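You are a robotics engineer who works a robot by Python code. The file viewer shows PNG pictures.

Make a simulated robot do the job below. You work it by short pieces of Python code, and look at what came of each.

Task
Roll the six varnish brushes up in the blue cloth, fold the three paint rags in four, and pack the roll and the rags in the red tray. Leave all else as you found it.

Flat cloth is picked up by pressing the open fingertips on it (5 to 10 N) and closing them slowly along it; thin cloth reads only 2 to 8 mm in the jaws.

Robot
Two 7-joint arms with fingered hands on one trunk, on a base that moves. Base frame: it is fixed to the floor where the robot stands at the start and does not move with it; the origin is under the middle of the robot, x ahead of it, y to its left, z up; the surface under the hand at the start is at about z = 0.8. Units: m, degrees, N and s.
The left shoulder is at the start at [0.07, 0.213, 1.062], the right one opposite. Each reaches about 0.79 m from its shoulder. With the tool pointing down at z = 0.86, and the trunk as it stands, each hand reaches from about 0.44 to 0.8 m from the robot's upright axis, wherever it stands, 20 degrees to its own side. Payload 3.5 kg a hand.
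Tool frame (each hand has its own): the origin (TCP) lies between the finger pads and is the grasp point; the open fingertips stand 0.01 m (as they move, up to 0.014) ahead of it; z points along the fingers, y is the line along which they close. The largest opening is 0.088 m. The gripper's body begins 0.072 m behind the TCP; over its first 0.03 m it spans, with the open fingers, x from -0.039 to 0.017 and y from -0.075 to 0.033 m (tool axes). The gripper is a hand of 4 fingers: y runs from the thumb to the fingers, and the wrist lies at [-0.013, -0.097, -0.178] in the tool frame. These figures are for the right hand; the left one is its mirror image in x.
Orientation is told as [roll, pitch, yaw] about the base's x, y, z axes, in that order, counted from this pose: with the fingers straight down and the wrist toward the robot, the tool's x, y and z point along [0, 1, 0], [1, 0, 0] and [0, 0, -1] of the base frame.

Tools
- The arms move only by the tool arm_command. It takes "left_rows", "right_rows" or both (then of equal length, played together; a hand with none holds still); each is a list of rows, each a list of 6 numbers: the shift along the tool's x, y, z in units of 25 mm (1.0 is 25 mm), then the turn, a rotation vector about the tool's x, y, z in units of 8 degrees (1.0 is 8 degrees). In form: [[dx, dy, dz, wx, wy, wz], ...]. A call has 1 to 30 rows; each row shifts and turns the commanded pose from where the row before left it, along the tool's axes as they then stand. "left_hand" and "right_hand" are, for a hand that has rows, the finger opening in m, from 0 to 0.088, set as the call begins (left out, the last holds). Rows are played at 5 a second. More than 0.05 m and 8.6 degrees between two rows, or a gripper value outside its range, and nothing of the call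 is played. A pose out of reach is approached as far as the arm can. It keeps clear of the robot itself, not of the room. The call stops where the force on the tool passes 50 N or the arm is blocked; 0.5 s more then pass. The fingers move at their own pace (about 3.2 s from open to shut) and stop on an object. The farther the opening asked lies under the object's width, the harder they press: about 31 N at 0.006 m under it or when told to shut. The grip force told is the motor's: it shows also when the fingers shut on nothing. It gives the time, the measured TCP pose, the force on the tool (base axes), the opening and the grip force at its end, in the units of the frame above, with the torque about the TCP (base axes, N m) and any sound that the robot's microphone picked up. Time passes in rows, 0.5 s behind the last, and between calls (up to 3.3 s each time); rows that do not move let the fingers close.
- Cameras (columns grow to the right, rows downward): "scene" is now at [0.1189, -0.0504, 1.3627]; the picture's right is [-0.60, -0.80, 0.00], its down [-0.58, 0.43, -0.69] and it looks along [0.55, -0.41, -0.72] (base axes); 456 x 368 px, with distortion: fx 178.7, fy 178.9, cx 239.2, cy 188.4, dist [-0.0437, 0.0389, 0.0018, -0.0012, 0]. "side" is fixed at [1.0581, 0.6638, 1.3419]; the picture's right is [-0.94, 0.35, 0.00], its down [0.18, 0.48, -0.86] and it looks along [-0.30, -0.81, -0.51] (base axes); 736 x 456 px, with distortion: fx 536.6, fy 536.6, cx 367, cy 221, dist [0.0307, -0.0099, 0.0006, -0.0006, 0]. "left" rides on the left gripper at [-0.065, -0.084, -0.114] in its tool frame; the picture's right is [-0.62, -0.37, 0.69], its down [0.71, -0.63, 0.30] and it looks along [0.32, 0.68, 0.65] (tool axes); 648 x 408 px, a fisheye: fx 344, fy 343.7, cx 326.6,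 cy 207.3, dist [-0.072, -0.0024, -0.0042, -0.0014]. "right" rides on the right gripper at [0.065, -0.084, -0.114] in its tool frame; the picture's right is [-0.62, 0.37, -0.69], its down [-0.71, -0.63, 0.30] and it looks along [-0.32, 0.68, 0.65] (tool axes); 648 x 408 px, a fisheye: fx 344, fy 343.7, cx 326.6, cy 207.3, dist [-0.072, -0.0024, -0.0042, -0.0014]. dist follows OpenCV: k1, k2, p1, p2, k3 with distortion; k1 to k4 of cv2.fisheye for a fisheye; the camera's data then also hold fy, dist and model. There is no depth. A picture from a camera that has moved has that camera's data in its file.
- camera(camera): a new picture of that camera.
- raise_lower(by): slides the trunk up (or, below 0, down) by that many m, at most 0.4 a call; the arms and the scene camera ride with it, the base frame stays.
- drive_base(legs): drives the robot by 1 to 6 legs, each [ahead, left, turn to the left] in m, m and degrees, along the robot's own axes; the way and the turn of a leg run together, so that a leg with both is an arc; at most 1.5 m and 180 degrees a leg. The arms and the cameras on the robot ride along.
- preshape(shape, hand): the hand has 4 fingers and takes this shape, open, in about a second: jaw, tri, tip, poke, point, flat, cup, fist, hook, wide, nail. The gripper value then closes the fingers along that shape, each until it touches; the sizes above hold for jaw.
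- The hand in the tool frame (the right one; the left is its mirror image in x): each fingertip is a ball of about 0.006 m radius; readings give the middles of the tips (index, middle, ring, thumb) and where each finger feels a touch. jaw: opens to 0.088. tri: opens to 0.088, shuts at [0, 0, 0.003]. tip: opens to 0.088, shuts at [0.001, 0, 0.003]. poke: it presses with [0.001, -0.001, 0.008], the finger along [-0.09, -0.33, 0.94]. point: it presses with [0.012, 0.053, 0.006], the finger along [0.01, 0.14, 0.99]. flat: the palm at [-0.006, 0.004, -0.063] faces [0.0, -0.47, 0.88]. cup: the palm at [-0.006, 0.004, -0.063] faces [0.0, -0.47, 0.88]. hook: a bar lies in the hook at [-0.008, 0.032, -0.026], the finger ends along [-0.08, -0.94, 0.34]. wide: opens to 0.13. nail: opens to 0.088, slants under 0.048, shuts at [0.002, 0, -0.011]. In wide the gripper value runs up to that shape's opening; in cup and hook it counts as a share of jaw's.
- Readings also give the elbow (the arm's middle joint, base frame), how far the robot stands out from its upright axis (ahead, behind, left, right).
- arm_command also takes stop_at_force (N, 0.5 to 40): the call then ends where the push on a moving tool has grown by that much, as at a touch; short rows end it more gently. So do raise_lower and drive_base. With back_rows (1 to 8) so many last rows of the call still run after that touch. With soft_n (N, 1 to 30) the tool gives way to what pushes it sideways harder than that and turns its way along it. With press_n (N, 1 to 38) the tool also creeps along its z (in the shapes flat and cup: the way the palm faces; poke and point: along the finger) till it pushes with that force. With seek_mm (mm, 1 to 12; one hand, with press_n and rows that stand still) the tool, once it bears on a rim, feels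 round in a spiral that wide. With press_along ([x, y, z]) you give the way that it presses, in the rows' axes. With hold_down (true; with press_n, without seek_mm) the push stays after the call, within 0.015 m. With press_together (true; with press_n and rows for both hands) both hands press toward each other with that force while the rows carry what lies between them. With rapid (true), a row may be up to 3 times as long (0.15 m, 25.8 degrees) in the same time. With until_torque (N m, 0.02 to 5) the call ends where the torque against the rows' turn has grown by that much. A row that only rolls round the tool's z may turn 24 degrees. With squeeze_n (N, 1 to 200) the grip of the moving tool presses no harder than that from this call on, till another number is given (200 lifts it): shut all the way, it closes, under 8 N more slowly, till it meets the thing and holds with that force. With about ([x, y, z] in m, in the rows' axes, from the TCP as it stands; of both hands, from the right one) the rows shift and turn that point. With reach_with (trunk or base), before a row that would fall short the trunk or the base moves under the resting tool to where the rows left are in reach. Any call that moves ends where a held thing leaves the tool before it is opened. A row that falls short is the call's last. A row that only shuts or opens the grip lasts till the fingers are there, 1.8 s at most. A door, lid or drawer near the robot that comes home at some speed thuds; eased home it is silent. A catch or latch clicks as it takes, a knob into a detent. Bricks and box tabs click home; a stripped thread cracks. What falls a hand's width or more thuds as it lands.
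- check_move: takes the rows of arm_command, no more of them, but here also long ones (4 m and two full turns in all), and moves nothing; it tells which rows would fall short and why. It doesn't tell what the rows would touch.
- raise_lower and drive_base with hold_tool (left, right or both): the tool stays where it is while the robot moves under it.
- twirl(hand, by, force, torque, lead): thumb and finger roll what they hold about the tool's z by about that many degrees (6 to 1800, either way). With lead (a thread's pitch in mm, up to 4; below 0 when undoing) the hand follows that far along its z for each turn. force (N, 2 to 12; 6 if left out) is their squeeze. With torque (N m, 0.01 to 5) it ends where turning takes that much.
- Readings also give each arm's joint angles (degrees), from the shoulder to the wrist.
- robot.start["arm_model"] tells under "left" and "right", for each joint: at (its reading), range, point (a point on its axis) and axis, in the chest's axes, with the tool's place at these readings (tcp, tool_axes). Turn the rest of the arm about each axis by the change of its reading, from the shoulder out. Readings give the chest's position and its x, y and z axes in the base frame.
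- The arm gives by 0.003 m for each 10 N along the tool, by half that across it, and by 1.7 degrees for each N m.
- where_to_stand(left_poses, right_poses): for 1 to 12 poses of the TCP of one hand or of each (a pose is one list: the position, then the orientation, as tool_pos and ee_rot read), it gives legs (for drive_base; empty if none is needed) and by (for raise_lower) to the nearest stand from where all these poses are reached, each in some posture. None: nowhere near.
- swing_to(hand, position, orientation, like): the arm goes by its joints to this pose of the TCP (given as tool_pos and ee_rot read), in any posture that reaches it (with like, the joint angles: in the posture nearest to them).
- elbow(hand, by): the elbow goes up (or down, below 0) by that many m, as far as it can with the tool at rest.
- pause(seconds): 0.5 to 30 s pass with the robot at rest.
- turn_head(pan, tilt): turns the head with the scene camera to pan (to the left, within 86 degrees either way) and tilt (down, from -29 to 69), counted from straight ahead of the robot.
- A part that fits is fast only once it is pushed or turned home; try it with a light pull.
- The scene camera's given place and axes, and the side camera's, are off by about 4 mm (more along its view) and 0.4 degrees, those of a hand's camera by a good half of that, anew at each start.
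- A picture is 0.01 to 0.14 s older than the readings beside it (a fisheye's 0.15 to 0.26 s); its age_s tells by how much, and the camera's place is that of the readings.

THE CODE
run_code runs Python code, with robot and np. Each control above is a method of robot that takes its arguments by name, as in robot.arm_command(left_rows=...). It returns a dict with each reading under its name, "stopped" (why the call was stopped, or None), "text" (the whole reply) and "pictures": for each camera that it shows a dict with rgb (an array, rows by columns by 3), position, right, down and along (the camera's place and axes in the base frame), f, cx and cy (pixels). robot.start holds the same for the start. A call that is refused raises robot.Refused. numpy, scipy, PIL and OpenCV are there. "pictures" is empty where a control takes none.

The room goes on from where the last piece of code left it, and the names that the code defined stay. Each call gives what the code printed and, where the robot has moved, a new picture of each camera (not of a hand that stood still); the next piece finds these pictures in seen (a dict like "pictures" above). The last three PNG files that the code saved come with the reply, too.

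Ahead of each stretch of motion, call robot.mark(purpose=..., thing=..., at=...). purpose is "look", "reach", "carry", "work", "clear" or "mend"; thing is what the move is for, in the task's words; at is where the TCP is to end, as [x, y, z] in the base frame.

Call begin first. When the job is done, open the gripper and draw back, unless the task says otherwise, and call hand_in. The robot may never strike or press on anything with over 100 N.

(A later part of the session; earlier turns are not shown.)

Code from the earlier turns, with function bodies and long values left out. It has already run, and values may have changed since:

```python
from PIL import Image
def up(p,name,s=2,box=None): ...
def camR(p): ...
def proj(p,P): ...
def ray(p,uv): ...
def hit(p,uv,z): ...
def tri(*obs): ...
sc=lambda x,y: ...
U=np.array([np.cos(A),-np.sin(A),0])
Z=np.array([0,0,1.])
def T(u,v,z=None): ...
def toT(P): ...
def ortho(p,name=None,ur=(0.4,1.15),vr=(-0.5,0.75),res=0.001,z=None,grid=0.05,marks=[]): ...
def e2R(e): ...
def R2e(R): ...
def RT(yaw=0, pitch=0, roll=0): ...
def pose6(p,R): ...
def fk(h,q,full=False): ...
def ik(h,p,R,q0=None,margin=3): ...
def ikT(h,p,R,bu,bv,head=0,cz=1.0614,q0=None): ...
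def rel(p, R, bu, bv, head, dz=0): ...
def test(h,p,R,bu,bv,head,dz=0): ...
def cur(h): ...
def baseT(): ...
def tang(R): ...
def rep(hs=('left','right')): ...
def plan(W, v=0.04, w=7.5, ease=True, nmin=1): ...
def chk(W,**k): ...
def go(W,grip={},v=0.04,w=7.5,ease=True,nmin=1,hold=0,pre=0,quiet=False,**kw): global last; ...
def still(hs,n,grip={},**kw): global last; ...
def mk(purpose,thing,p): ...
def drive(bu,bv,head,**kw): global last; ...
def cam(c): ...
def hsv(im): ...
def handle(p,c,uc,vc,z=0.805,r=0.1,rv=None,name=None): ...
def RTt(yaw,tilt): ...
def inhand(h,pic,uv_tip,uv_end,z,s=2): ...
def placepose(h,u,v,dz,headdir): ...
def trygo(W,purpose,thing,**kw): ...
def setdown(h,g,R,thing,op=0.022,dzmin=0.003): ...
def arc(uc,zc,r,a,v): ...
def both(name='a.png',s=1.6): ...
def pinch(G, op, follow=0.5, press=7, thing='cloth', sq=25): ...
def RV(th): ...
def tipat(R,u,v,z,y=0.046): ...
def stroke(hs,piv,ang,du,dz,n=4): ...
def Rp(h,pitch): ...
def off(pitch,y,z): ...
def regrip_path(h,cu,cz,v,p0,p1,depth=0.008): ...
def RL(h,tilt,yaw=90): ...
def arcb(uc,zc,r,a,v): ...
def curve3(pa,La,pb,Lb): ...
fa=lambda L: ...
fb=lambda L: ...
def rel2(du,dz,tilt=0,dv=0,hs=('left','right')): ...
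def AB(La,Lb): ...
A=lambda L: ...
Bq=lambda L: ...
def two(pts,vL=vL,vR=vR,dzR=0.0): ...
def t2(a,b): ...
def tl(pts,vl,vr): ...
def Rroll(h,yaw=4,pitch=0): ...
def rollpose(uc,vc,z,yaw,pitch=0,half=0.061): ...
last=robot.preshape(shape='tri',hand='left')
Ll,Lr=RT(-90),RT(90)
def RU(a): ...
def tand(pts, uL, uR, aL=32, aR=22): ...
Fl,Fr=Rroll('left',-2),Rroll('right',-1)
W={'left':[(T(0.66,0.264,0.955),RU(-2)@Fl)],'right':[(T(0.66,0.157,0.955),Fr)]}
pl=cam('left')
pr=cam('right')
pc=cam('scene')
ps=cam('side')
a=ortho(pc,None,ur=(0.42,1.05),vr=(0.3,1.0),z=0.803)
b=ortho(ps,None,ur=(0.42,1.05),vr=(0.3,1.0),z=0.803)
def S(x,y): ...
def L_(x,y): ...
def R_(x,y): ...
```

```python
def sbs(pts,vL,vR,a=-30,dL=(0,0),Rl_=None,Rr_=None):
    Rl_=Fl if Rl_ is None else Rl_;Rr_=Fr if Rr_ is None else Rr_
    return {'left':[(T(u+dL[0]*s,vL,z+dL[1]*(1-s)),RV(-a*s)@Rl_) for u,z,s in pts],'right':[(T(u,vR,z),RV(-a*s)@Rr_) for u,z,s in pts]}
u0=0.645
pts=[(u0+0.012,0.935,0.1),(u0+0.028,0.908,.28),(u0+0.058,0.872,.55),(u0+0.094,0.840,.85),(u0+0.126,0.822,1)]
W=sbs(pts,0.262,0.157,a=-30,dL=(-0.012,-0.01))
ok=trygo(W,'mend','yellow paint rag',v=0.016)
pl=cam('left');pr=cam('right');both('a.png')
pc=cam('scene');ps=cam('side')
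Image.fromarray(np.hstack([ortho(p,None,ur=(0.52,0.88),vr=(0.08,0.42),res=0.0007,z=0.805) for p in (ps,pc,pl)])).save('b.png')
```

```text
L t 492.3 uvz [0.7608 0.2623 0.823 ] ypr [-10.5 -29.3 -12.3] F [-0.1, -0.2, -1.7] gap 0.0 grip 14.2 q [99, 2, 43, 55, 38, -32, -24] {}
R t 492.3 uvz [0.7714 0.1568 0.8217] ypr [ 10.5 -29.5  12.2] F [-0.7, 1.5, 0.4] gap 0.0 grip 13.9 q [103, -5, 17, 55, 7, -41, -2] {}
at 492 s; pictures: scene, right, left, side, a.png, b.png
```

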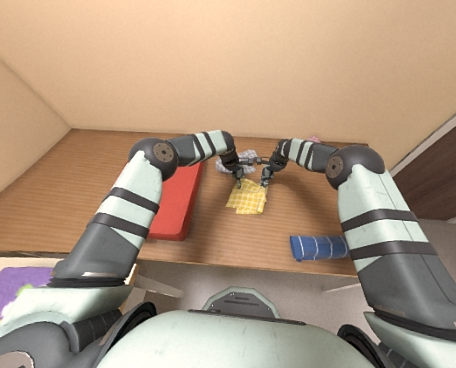

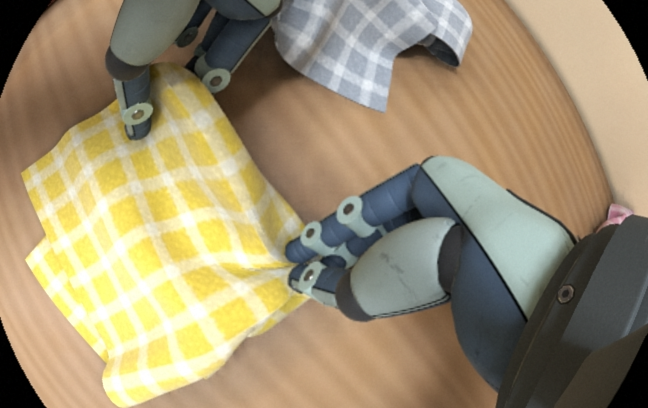

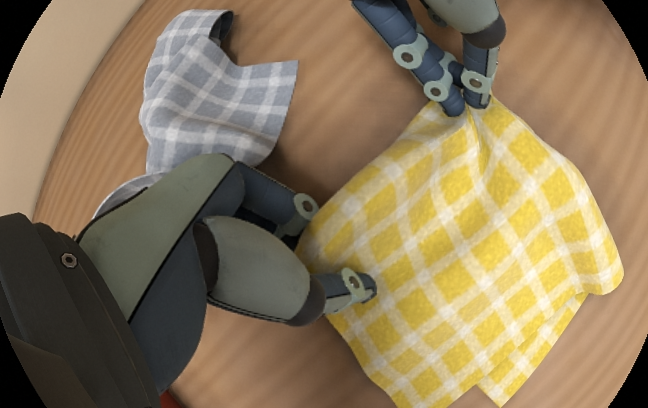

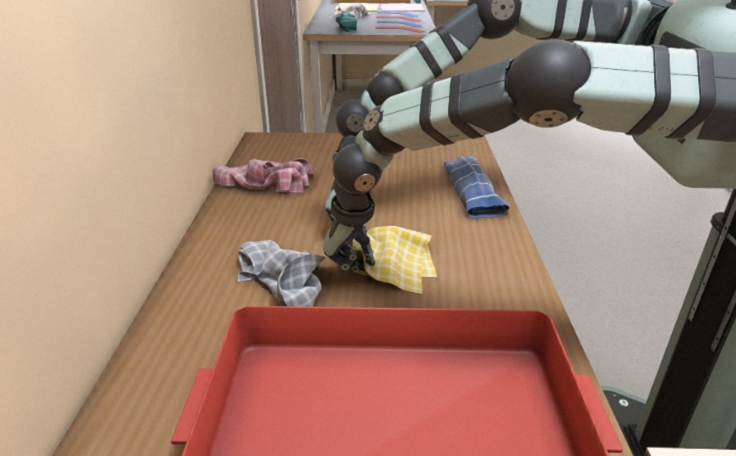

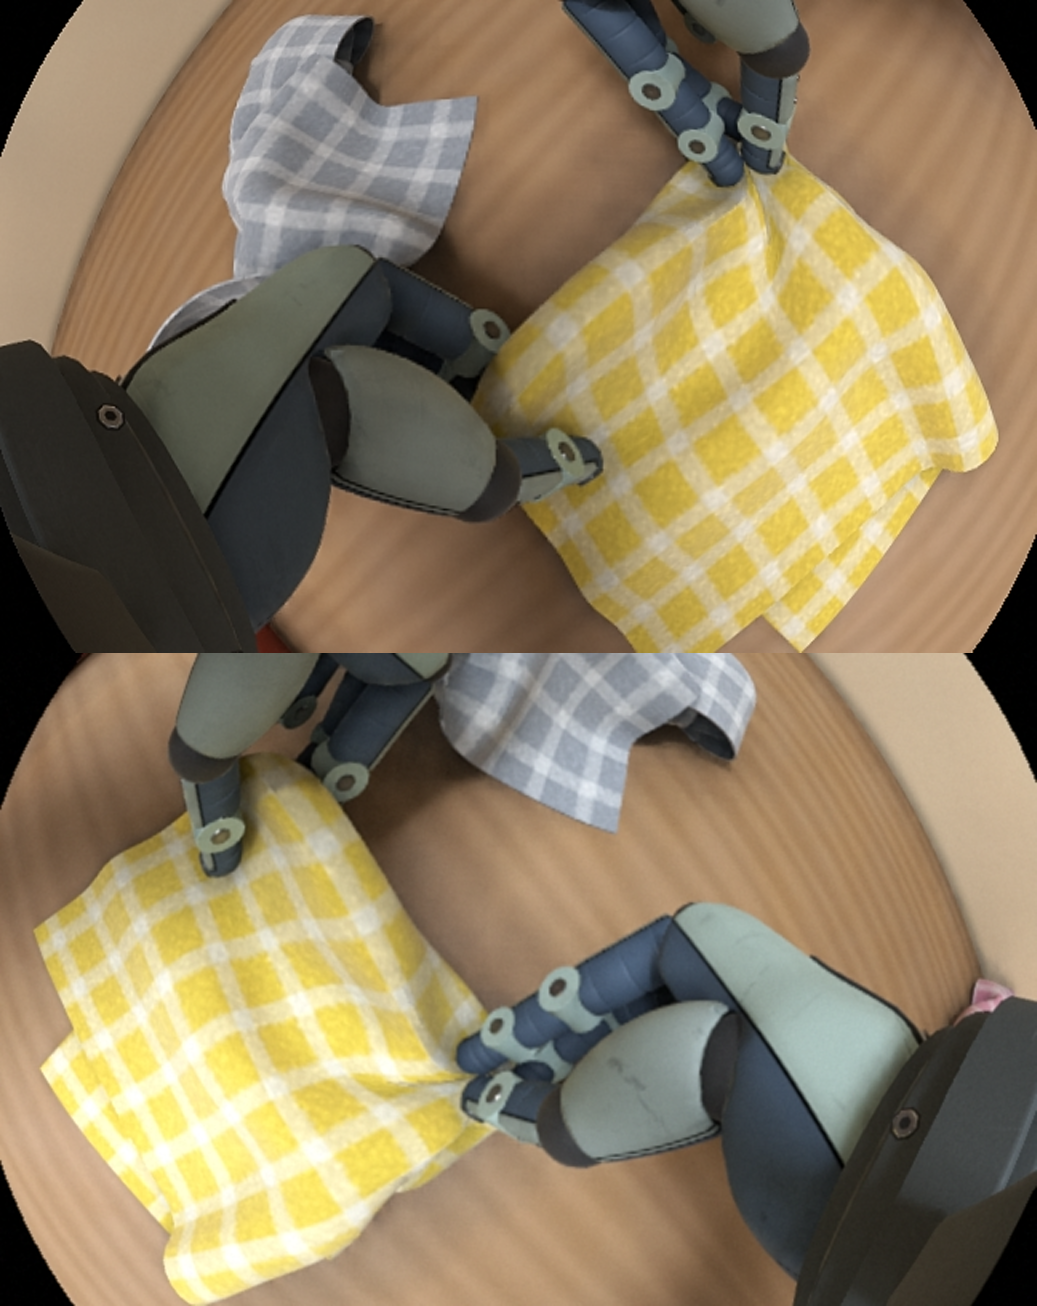

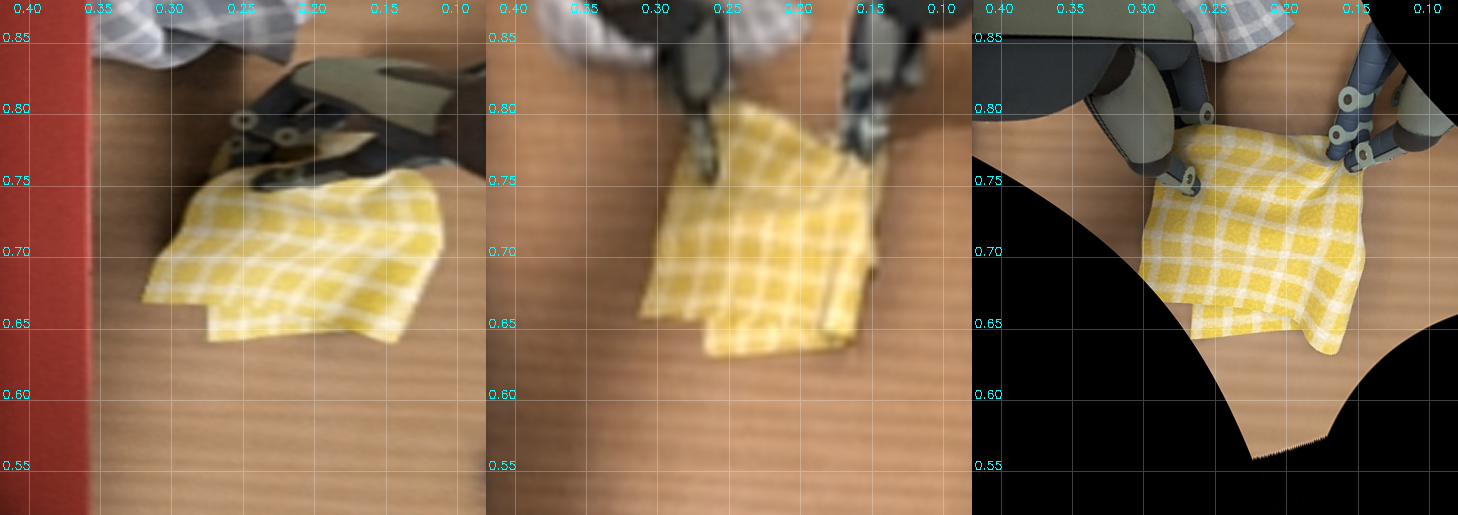

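```python
pL,RL0=cur('left');pR,RR0=cur('right')
W={'left':[(pL+U*0.012+Z*0.012,RL0),(T(0.785,0.285,0.875),RV(22)@RT(-20)),(T(0.73,0.36,0.915),RV(8)@RT(-60)),(T(0.665,0.40,0.915),Ll)],
   'right':[(pR+U*0.010+Z*0.010,RR0),(T(0.79,0.15,0.87),RV(22)@RT(20)),(T(0.745,0.19,0.885),RV(8)@RT(60)),(T(0.685,0.262,0.862),Lr)]}
ok=trygo(W,'mend','yellow paint rag',grip={'left':0.034,'right':0.034},v=[0.008,0.025,0.035,0.03],pre=3)
pl=cam('left');pr=cam('right');both('a.png')
pc=cam('scene');ps=cam('side')
Image.fromarray(np.hstack([ortho(p,None,ur=(0.58,0.85),vr=(0.1,0.38),res=0.0006,z=0.803) for p in (ps,pl,pr)])).save('b.png')
```

```text
L t 497.5 uvz [0.6641 0.4003 0.9156] ypr [-89.8  -0.1  -0.1] F [-0.8, -0.9, -0.9] gap 0.0348 grip 0.1 q [128, 37, 24, 100, 7, -39, -104] {}
R t 497.5 uvz [0.6847 0.2632 0.8621] ypr [89.9  0.1 -0. ] F [-0.3, 0.2, 0.3] gap 0.0316 grip 0.0 q [116, -9, 12, 81, -32, -22, -62] {}
at 497 s; pictures: scene, right, left, side, a.png, b.png
```

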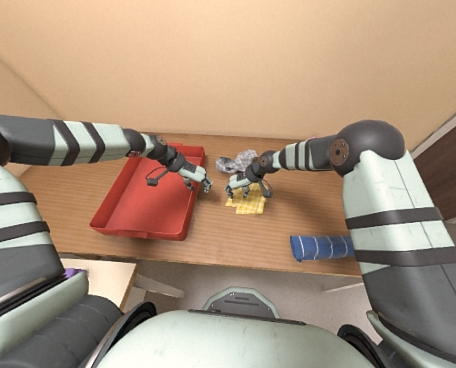

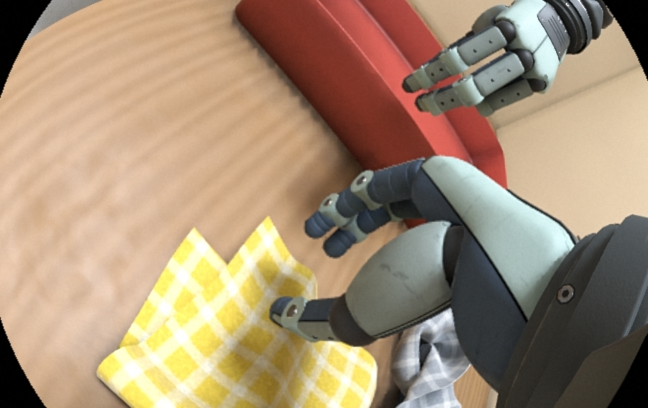

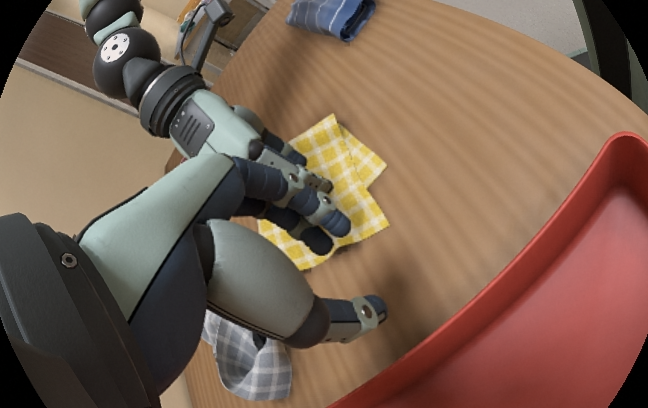

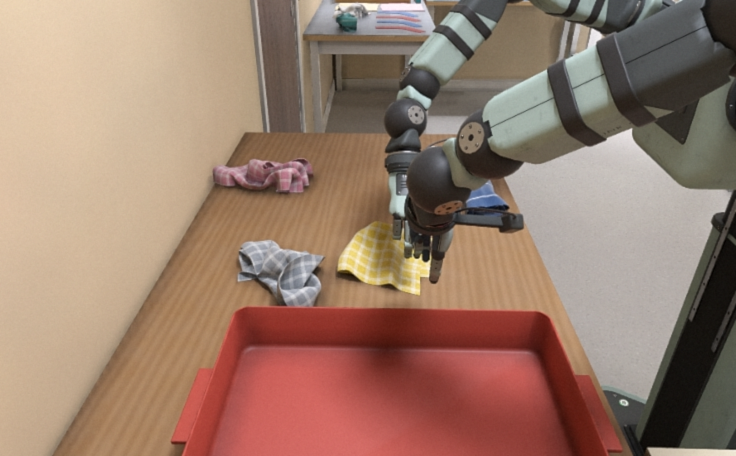

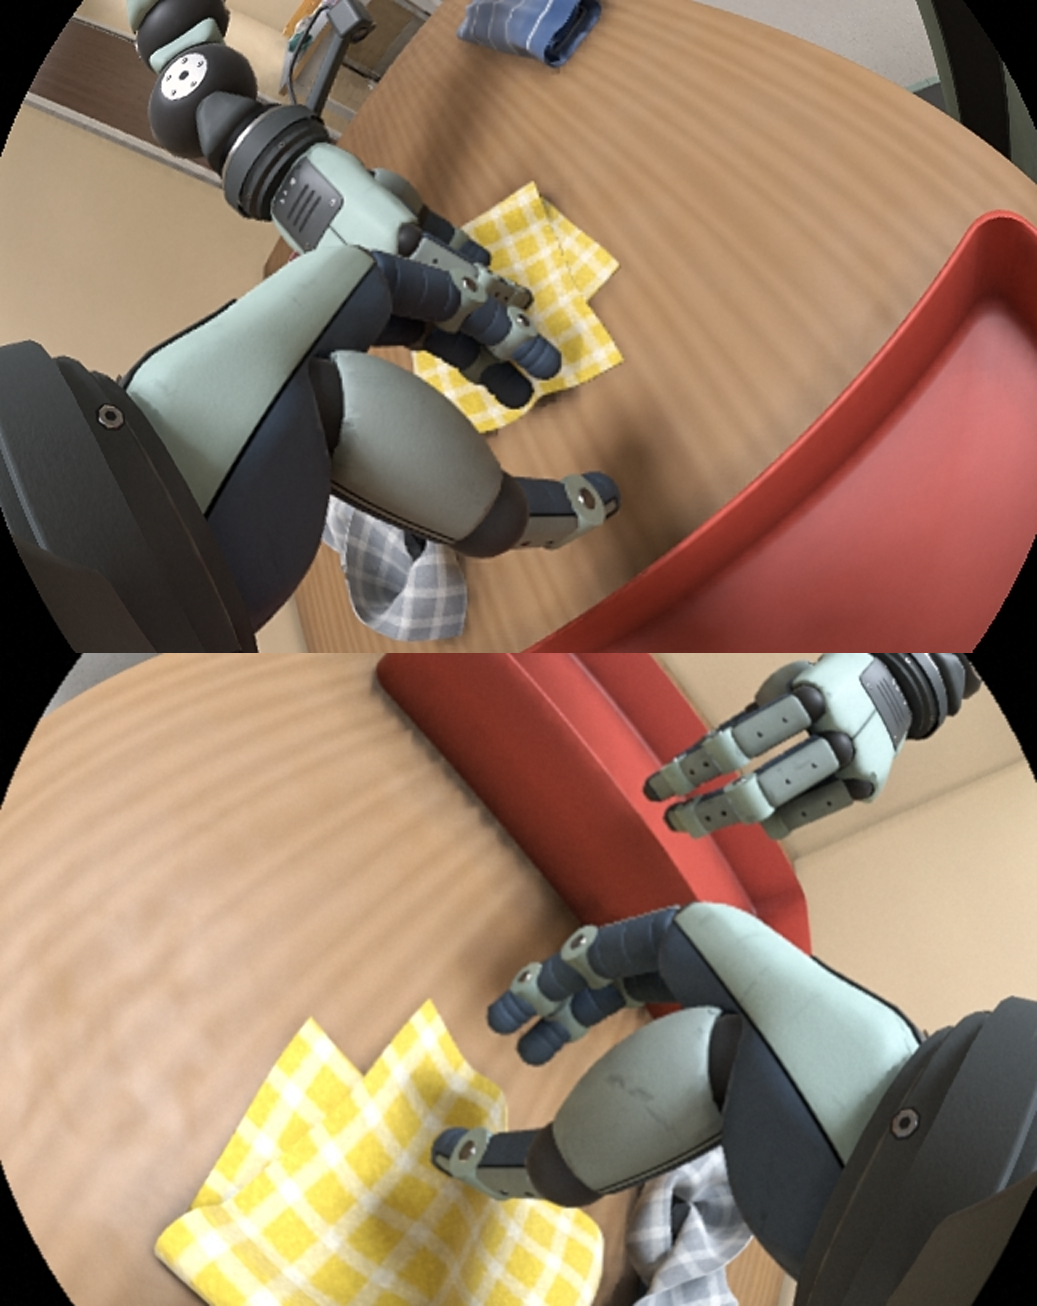

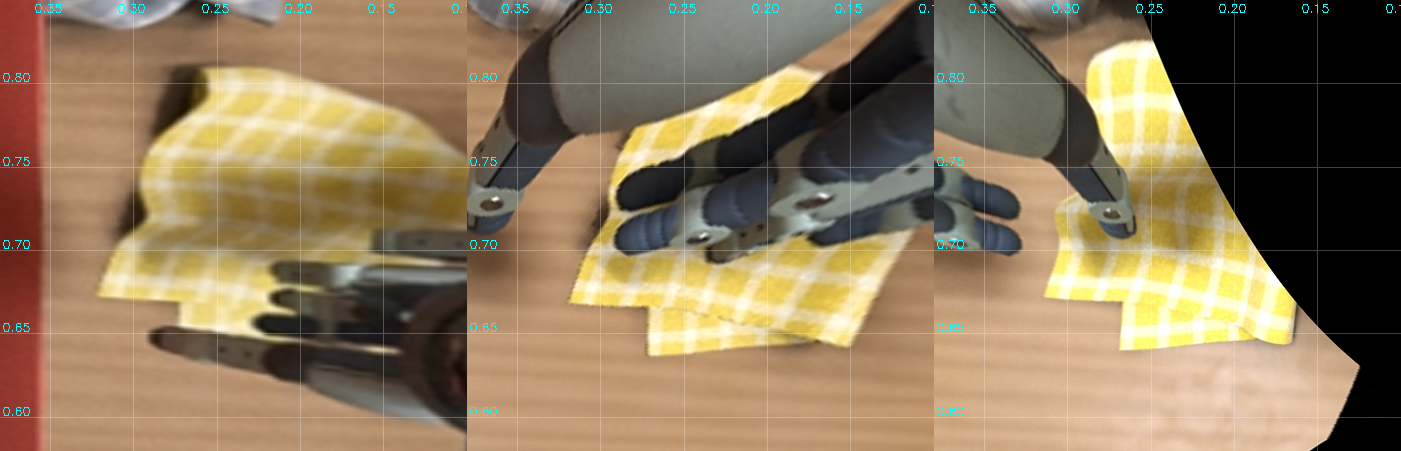

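```python
p=T(0.6805,0.284,0.8122)
ok=trygo({'right':[(T(0.682,0.281,0.83),Lr),(p+Z*0.004,Lr)]},'mend','yellow paint rag',v=0.014)
mk('mend','yellow paint rag',p)
pinch({'right':(p,Lr)},0.034,follow=-0.15,press=6,sq=14)
W={'right':[(T(0.682,0.277,0.83),Lr),(T(0.70,0.26,0.865),RT(80))]}
ok=trygo(W,'mend','yellow paint rag',v=0.012)
pl=cam('left');pr=cam('right');both('a.png')
```

```text
R t 499.2 uvz [0.6808 0.2839 0.8171] ypr [89.9 -0.   0.2] F [-0.5, 0.7, 0.7] gap 0.0316 grip 0.1 q [108, -12, 12, 75, -30, -20, -62] {}
R t 501.2 uvz [0.6807 0.2835 0.8106] ypr [89.9 -0.2 -0. ] F [-1.8, 0.4, 8.2] gap 0.0334 grip 0.0 q [107, -13, 12, 74, -30, -20, -62] {}
R t 504.9 uvz [0.6805 0.2791 0.81  ] ypr [89.9 -0.1 -0.1] F [0.4, 2.4, 5.5] gap 0.0 grip 13.9 q [108, -12, 12, 75, -30, -19, -63] {}
right [[0.0086, -0.0027, 0.0016], [-0.0081, -0.0013, 0.0032], [-0.021, -0.0039, -0.055], [0.0003, 0.0003, 0.0021]]
R t 506.6 uvz [0.7005 0.2581 0.862 ] ypr [80.  -0.3  0.1] F [-0.7, 0.8, 0.3] gap 0.0 grip 3.0 q [117, -9, 13, 82, -28, -17, -55] {}
at 507 s; pictures: scene, right, side, a.png
```

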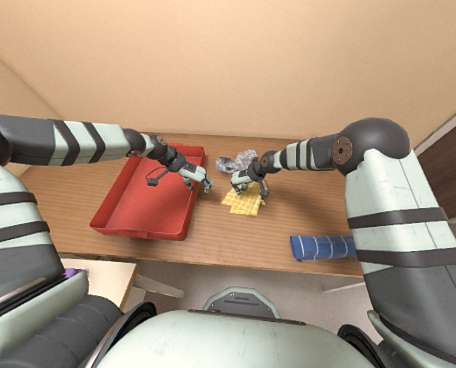

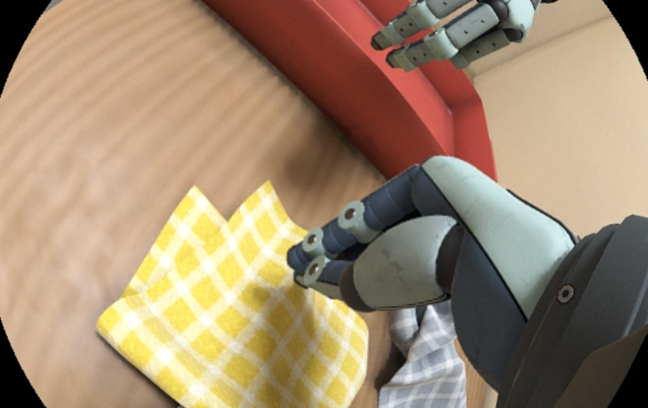

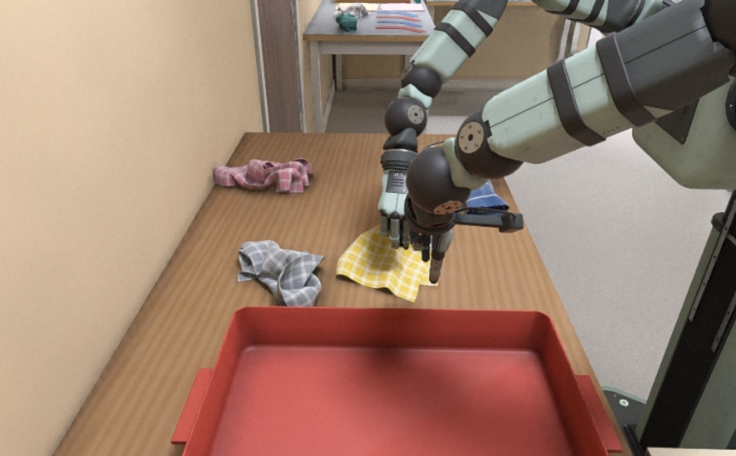

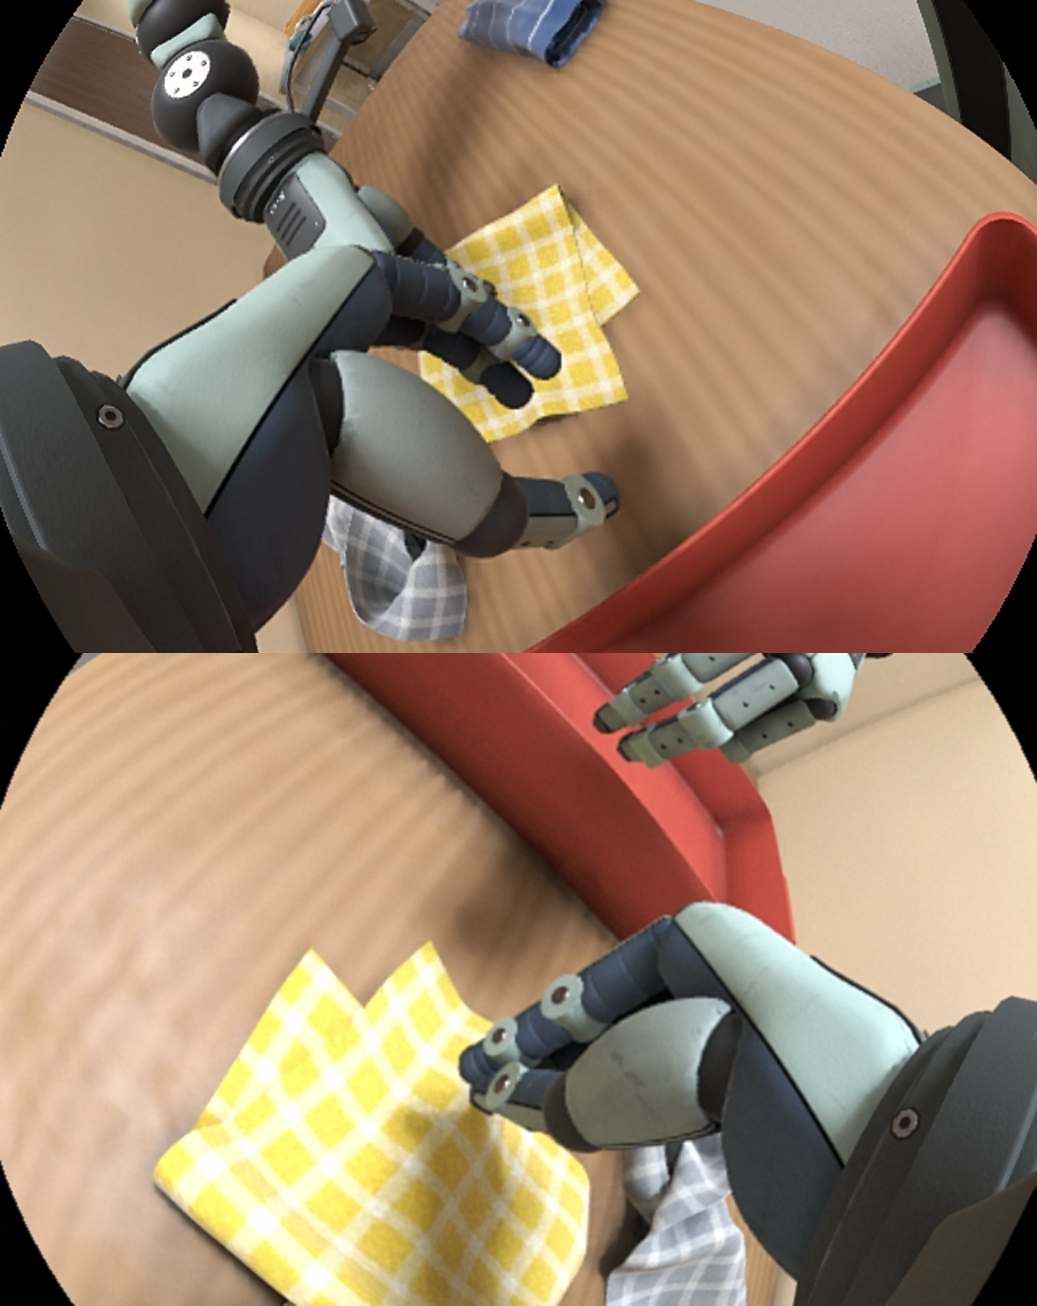

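```python
pc=cam('scene');ps=cam('side')
Image.fromarray(np.hstack([ortho(p,None,ur=(0.58,0.85),vr=(0.12,0.40),res=0.0006,z=0.801) for p in (ps,pl,pr)])).save('b.png')
print(t2((627,400),(431,941)),t2((639,290),(311,949)))
up(ps,'c.png',7,(325,215,455,315))
```

```text
(array([0.6843, 0.3359, 0.799 ]), array([0.0033, 0.0033])) (array([0.6418, 0.2937, 0.8013]), array([0.0034, 0.0034]))
at 507 s; pictures: b.png, c.png
```

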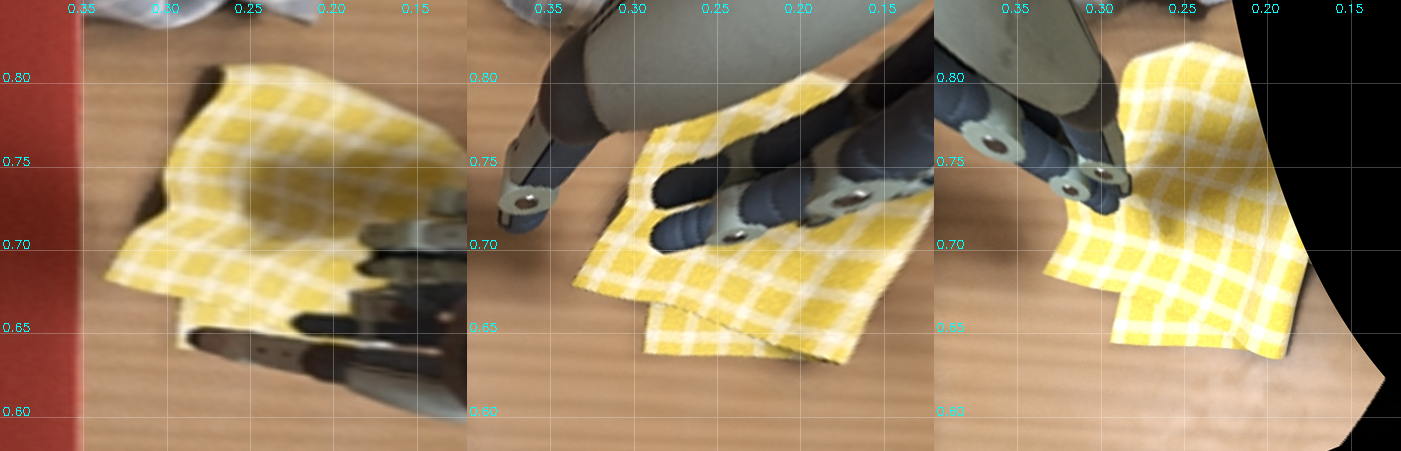

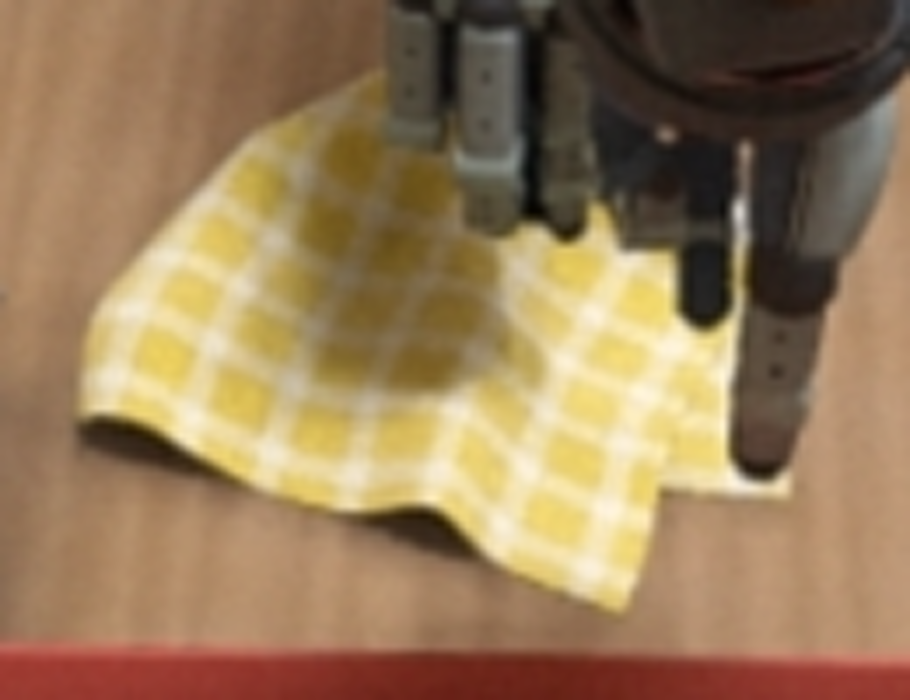

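```python
e=np.array([0.26,0.966]);n_=np.array([0.966,-0.26])
c=np.array([0.684,0.335])-e*(0.010+0.022)+n_*0.0135
Rp=RT(75,-4)
p=T(c[0],c[1],0.8118);print(c)
ok=trygo({'right':[(T(c[0],c[1]-0.008,0.84),Rp),(p+Z*0.003,Rp)]},'mend','yellow paint rag',grip={'right':0.033},v=0.01,pre=2)
go({'right':[(p,Rp)]},v=0.007,quiet=True)
still(['right'],4,press_n=7,hold_down=True)
print(last['text'][:1500])
pl=cam('left');pr=cam('right');both('a.png')
```

```text
[0.6887 0.3006]
R t 509.6 uvz [0.6886 0.3006 0.8149] ypr [75.1 -3.8  0. ] F [-0.3, 0.5, 0.5] gap 0.0322 grip 0.1 q [110, -13, 21, 78, -13, -13, -54] {}
R t 511.4 uvz [0.6887 0.3013 0.8102] ypr [75.1 -3.4 -0.1] F [-0.4, 0.5, 7.1] gap 0.034 grip 0.1 q [109, -13, 21, 77, -13, -13, -54] {}
t: 511.4
left_tool_pos: [0.7643, 0.1293, 0.9156]
left_ee_rot: [-0.1, 0.1, -111.3]
left_contact_force: [-0.7, -0.8, -0.6]
left_mean force: [-0.72, -0.82, -0.5]
left_torque: [0.06, -0.05, -0.02]
left_finger_gap: 0.0348
left_gripper_force: 0.1
left_shape: tri
left_fingertips: [[-0.0062, 0.0231, 0.0028], [0.0065, 0.0244, 0.0036], [0.0213, -0.0062, -0.0465], [0.0, -0.0243, 0.0022]]
left_joint angles: [128.0, 37.0, 24.4, 99.6, 6.9, -39.0, -104.0]
left_elbow: [0.654, 0.388, 1.2769]
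right_tool_pos: [0.7512, 0.0279, 0.8102]
right_ee_rot: [-0.1, 3.4, 53.6]
right_contact_force: [-0.4, 0.5, 7.1]
right_mean force: [-0.22, 0.65, 5.6]
right_still pressing with: 7
right_torque: [0.0, -0.1, -0.08]
right_finger_gap: 0.034
right_gripper_force: 0.1
right_shape: tri
right_fingertips: [[0.0066, 0.0218, 0.0034], [-0.0066, 0.0218, 0.0034], [-0.021, -0.0058, -0.047], [0.0002, -0.0228, 0.0018]]
right_joint angles: [109.0, -13.3, 20.6, 77.4, -13.4, -12.9, -53.9]
right_elbow: [0.5251, -0.1171, 1.215]
right joints allow a turn about the tool's z of: [50.0, -50.0]
trunk travel left (down, up): [-0.711, 0.129]
robot x, y, heading: [0.2529, 0.1387, -21.9]
stands out: [0.55, 0.26, 0.46, 0.28]
chest position: [0.2571, 0.1393, 1.1481]
chest axes: [[0.9265, -0.3763, -0.003], [0.3763, 0.9265, -0.0011], [0.0032, -0.0001, 1.0]]
head pan, tilt: [5.0, 55.0]
stops so far: 1
at 511 s; pictures: scene, right, side, a.png
```

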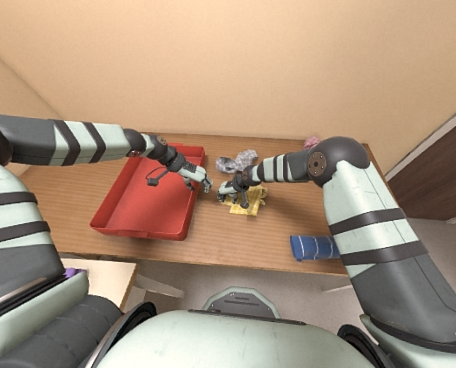

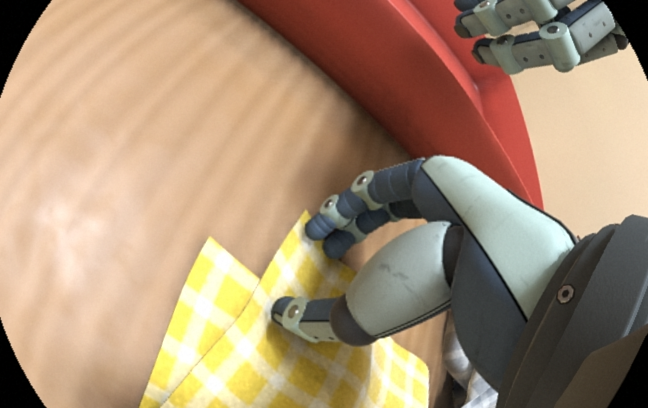

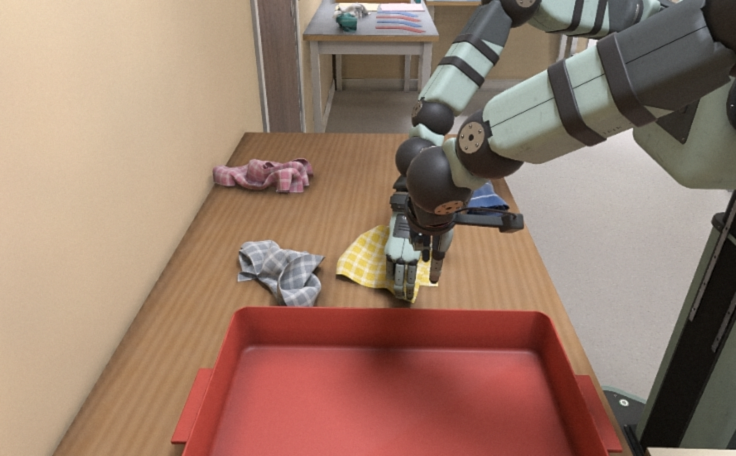

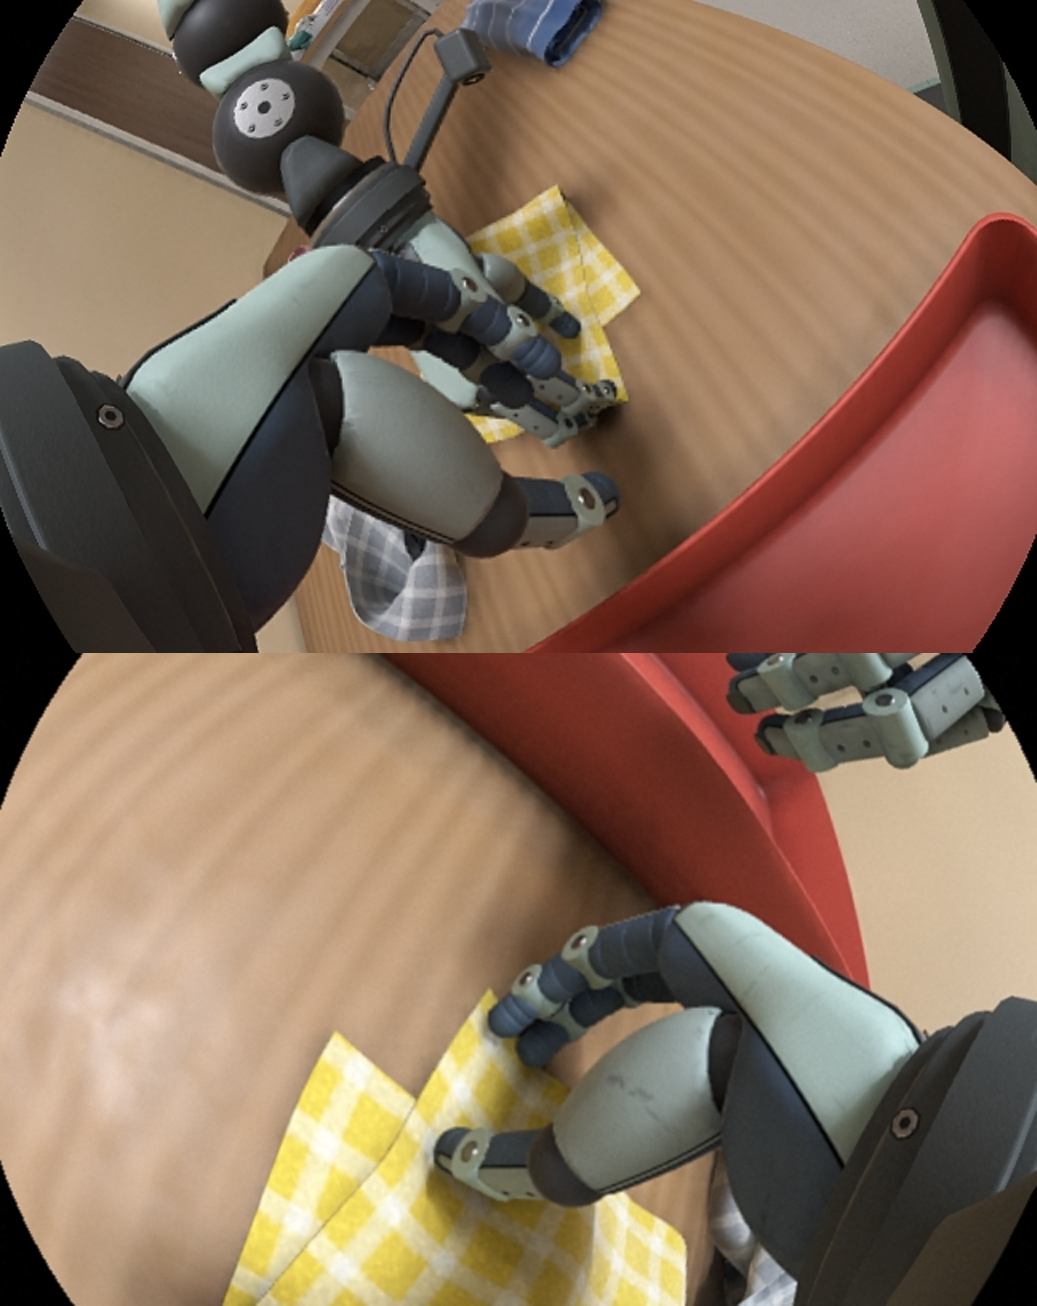

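```python
p0,R0_=cur('right');R1=RT(75,-1.8)
W={'right':[(p0-R0_[:,1]*0.002,R1),(p0-R0_[:,1]*0.40*0.04,R1)]}
go(W,grip={'right':0},nmin=8,hold=2,ease=False,press_n=7,squeeze_n=14,v=[0.002,0.003])
print(last['right_fingertips'])
W={'right':[(T(0.686,0.283,0.828),R1),(T(0.70,0.265,0.86),RT(72))]}
ok=trygo(W,'mend','yellow paint rag',v=0.01)
pl=cam('left');pr=cam('right');both('a.png')
```

```text
R t 513.9 uvz [0.6848 0.2855 0.811 ] ypr [75.2 -2.2  0.1] F [-0.8, 2.3, 7.3] gap 0.0 grip 14.2 q [110, -11, 20, 81, -16, -11, -56] {}
[[0.0042, -0.0023, 0.0021], [-0.0079, 0.0006, 0.0047], [-0.0209, -0.0059, -0.0504], [-0.0003, -0.0073, 0.0035]]
R t 515.6 uvz [0.6993 0.2642 0.8564] ypr [71.7 -0.2 -0.1] F [-0.5, 0.9, 0.5] gap 0.0 grip 14.2 q [117, -6, 20, 86, -17, -11, -54] {}
at 516 s; pictures: scene, right, side, a.png
```

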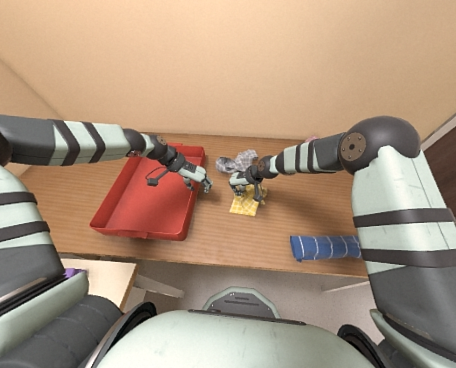

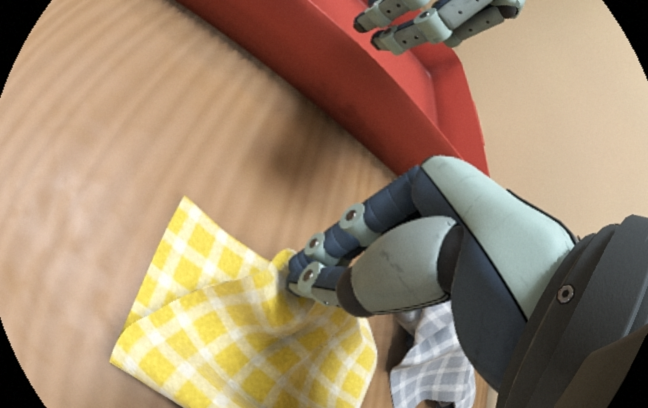

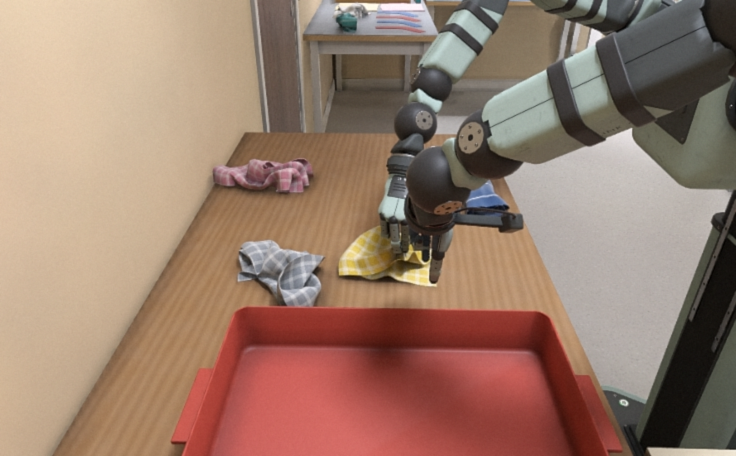

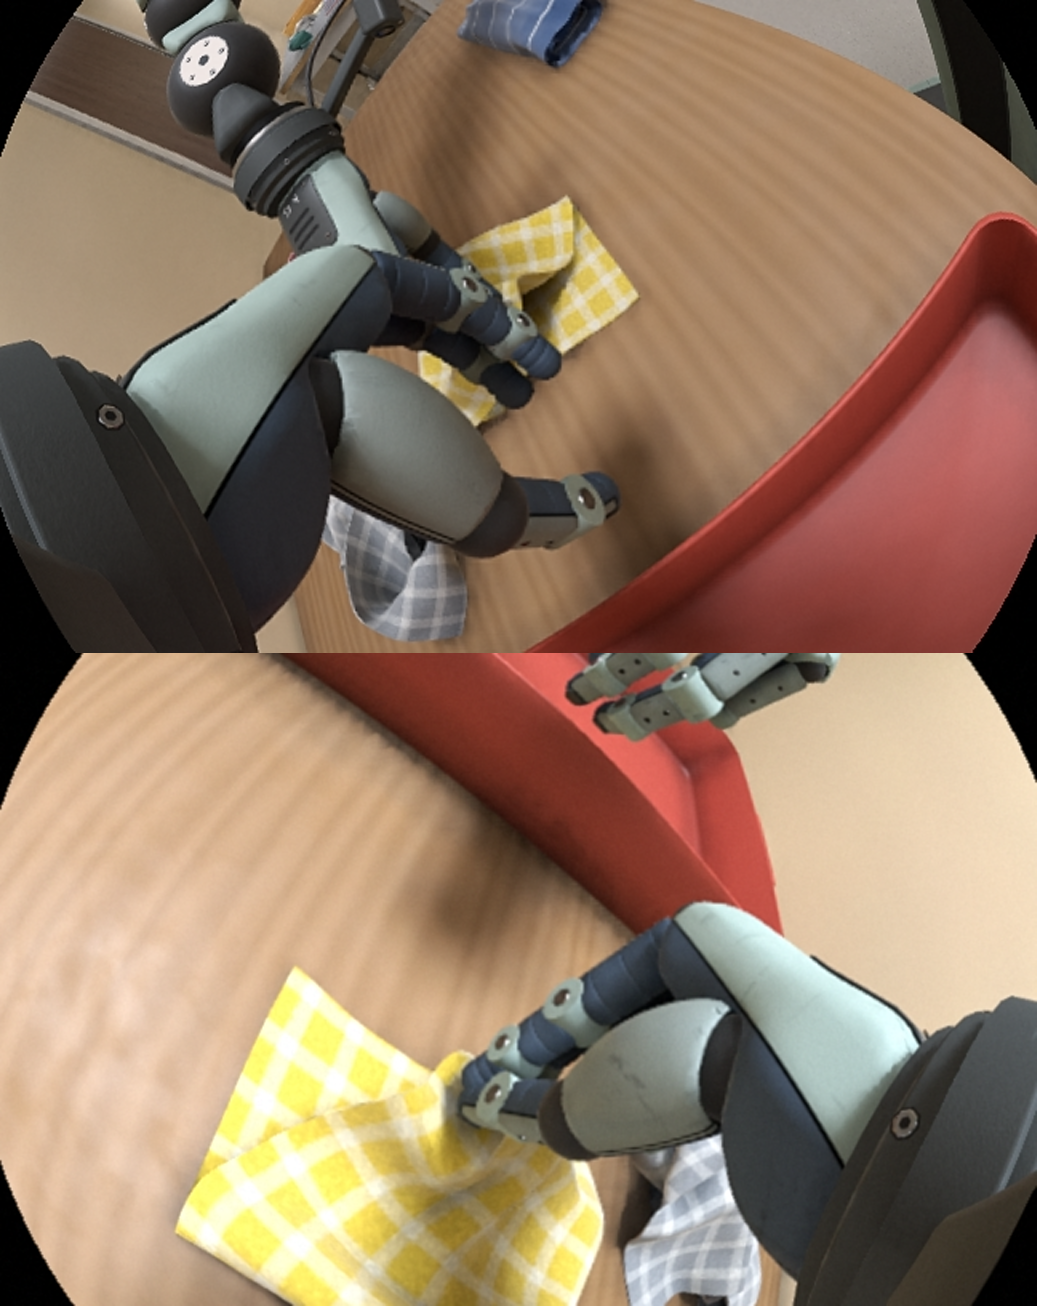

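```python
print(t2((638,296),(295,966)))
p=T(0.6545,0.2615,0.8112)
W={'right':[(T(0.715,0.225,0.872),RT(65)),(T(0.725,0.195,0.875),RT(55)),(T(0.725,0.193,0.875),RT(55))],
   'left':[(T(0.66,0.34,0.885),Ll),(T(0.655,0.272,0.84),Ll),(p+Z*0.004,Ll)]}
ok=trygo({'left':W['left'],'right':W['right']},'mend','yellow paint rag',v=[0.03,0.025,0.012])
if ok:
    pl=cam('left');pr=cam('right');both('a.png')
```

```text
(array([0.6433, 0.2957, 0.8008]), array([0.0021, 0.0021]))
L t 518.5 uvz [0.6561 0.2613 0.8152] ypr [-89.8  -0.1  -0.1] F [-0.3, -0.9, -0.8] gap 0.0348 grip 0.1 q [108, 19, 34, 94, 1, -20, -95] {}
R t 518.5 uvz [0.7254 0.1931 0.8748] ypr [55.1 -0.   0.1] F [-0.1, 1.2, 0.1] gap 0.0 grip 13.9 q [122, 1, 17, 93, -13, -5, -47] {}
at 518 s; pictures: scene, right, left, side, a.png
```

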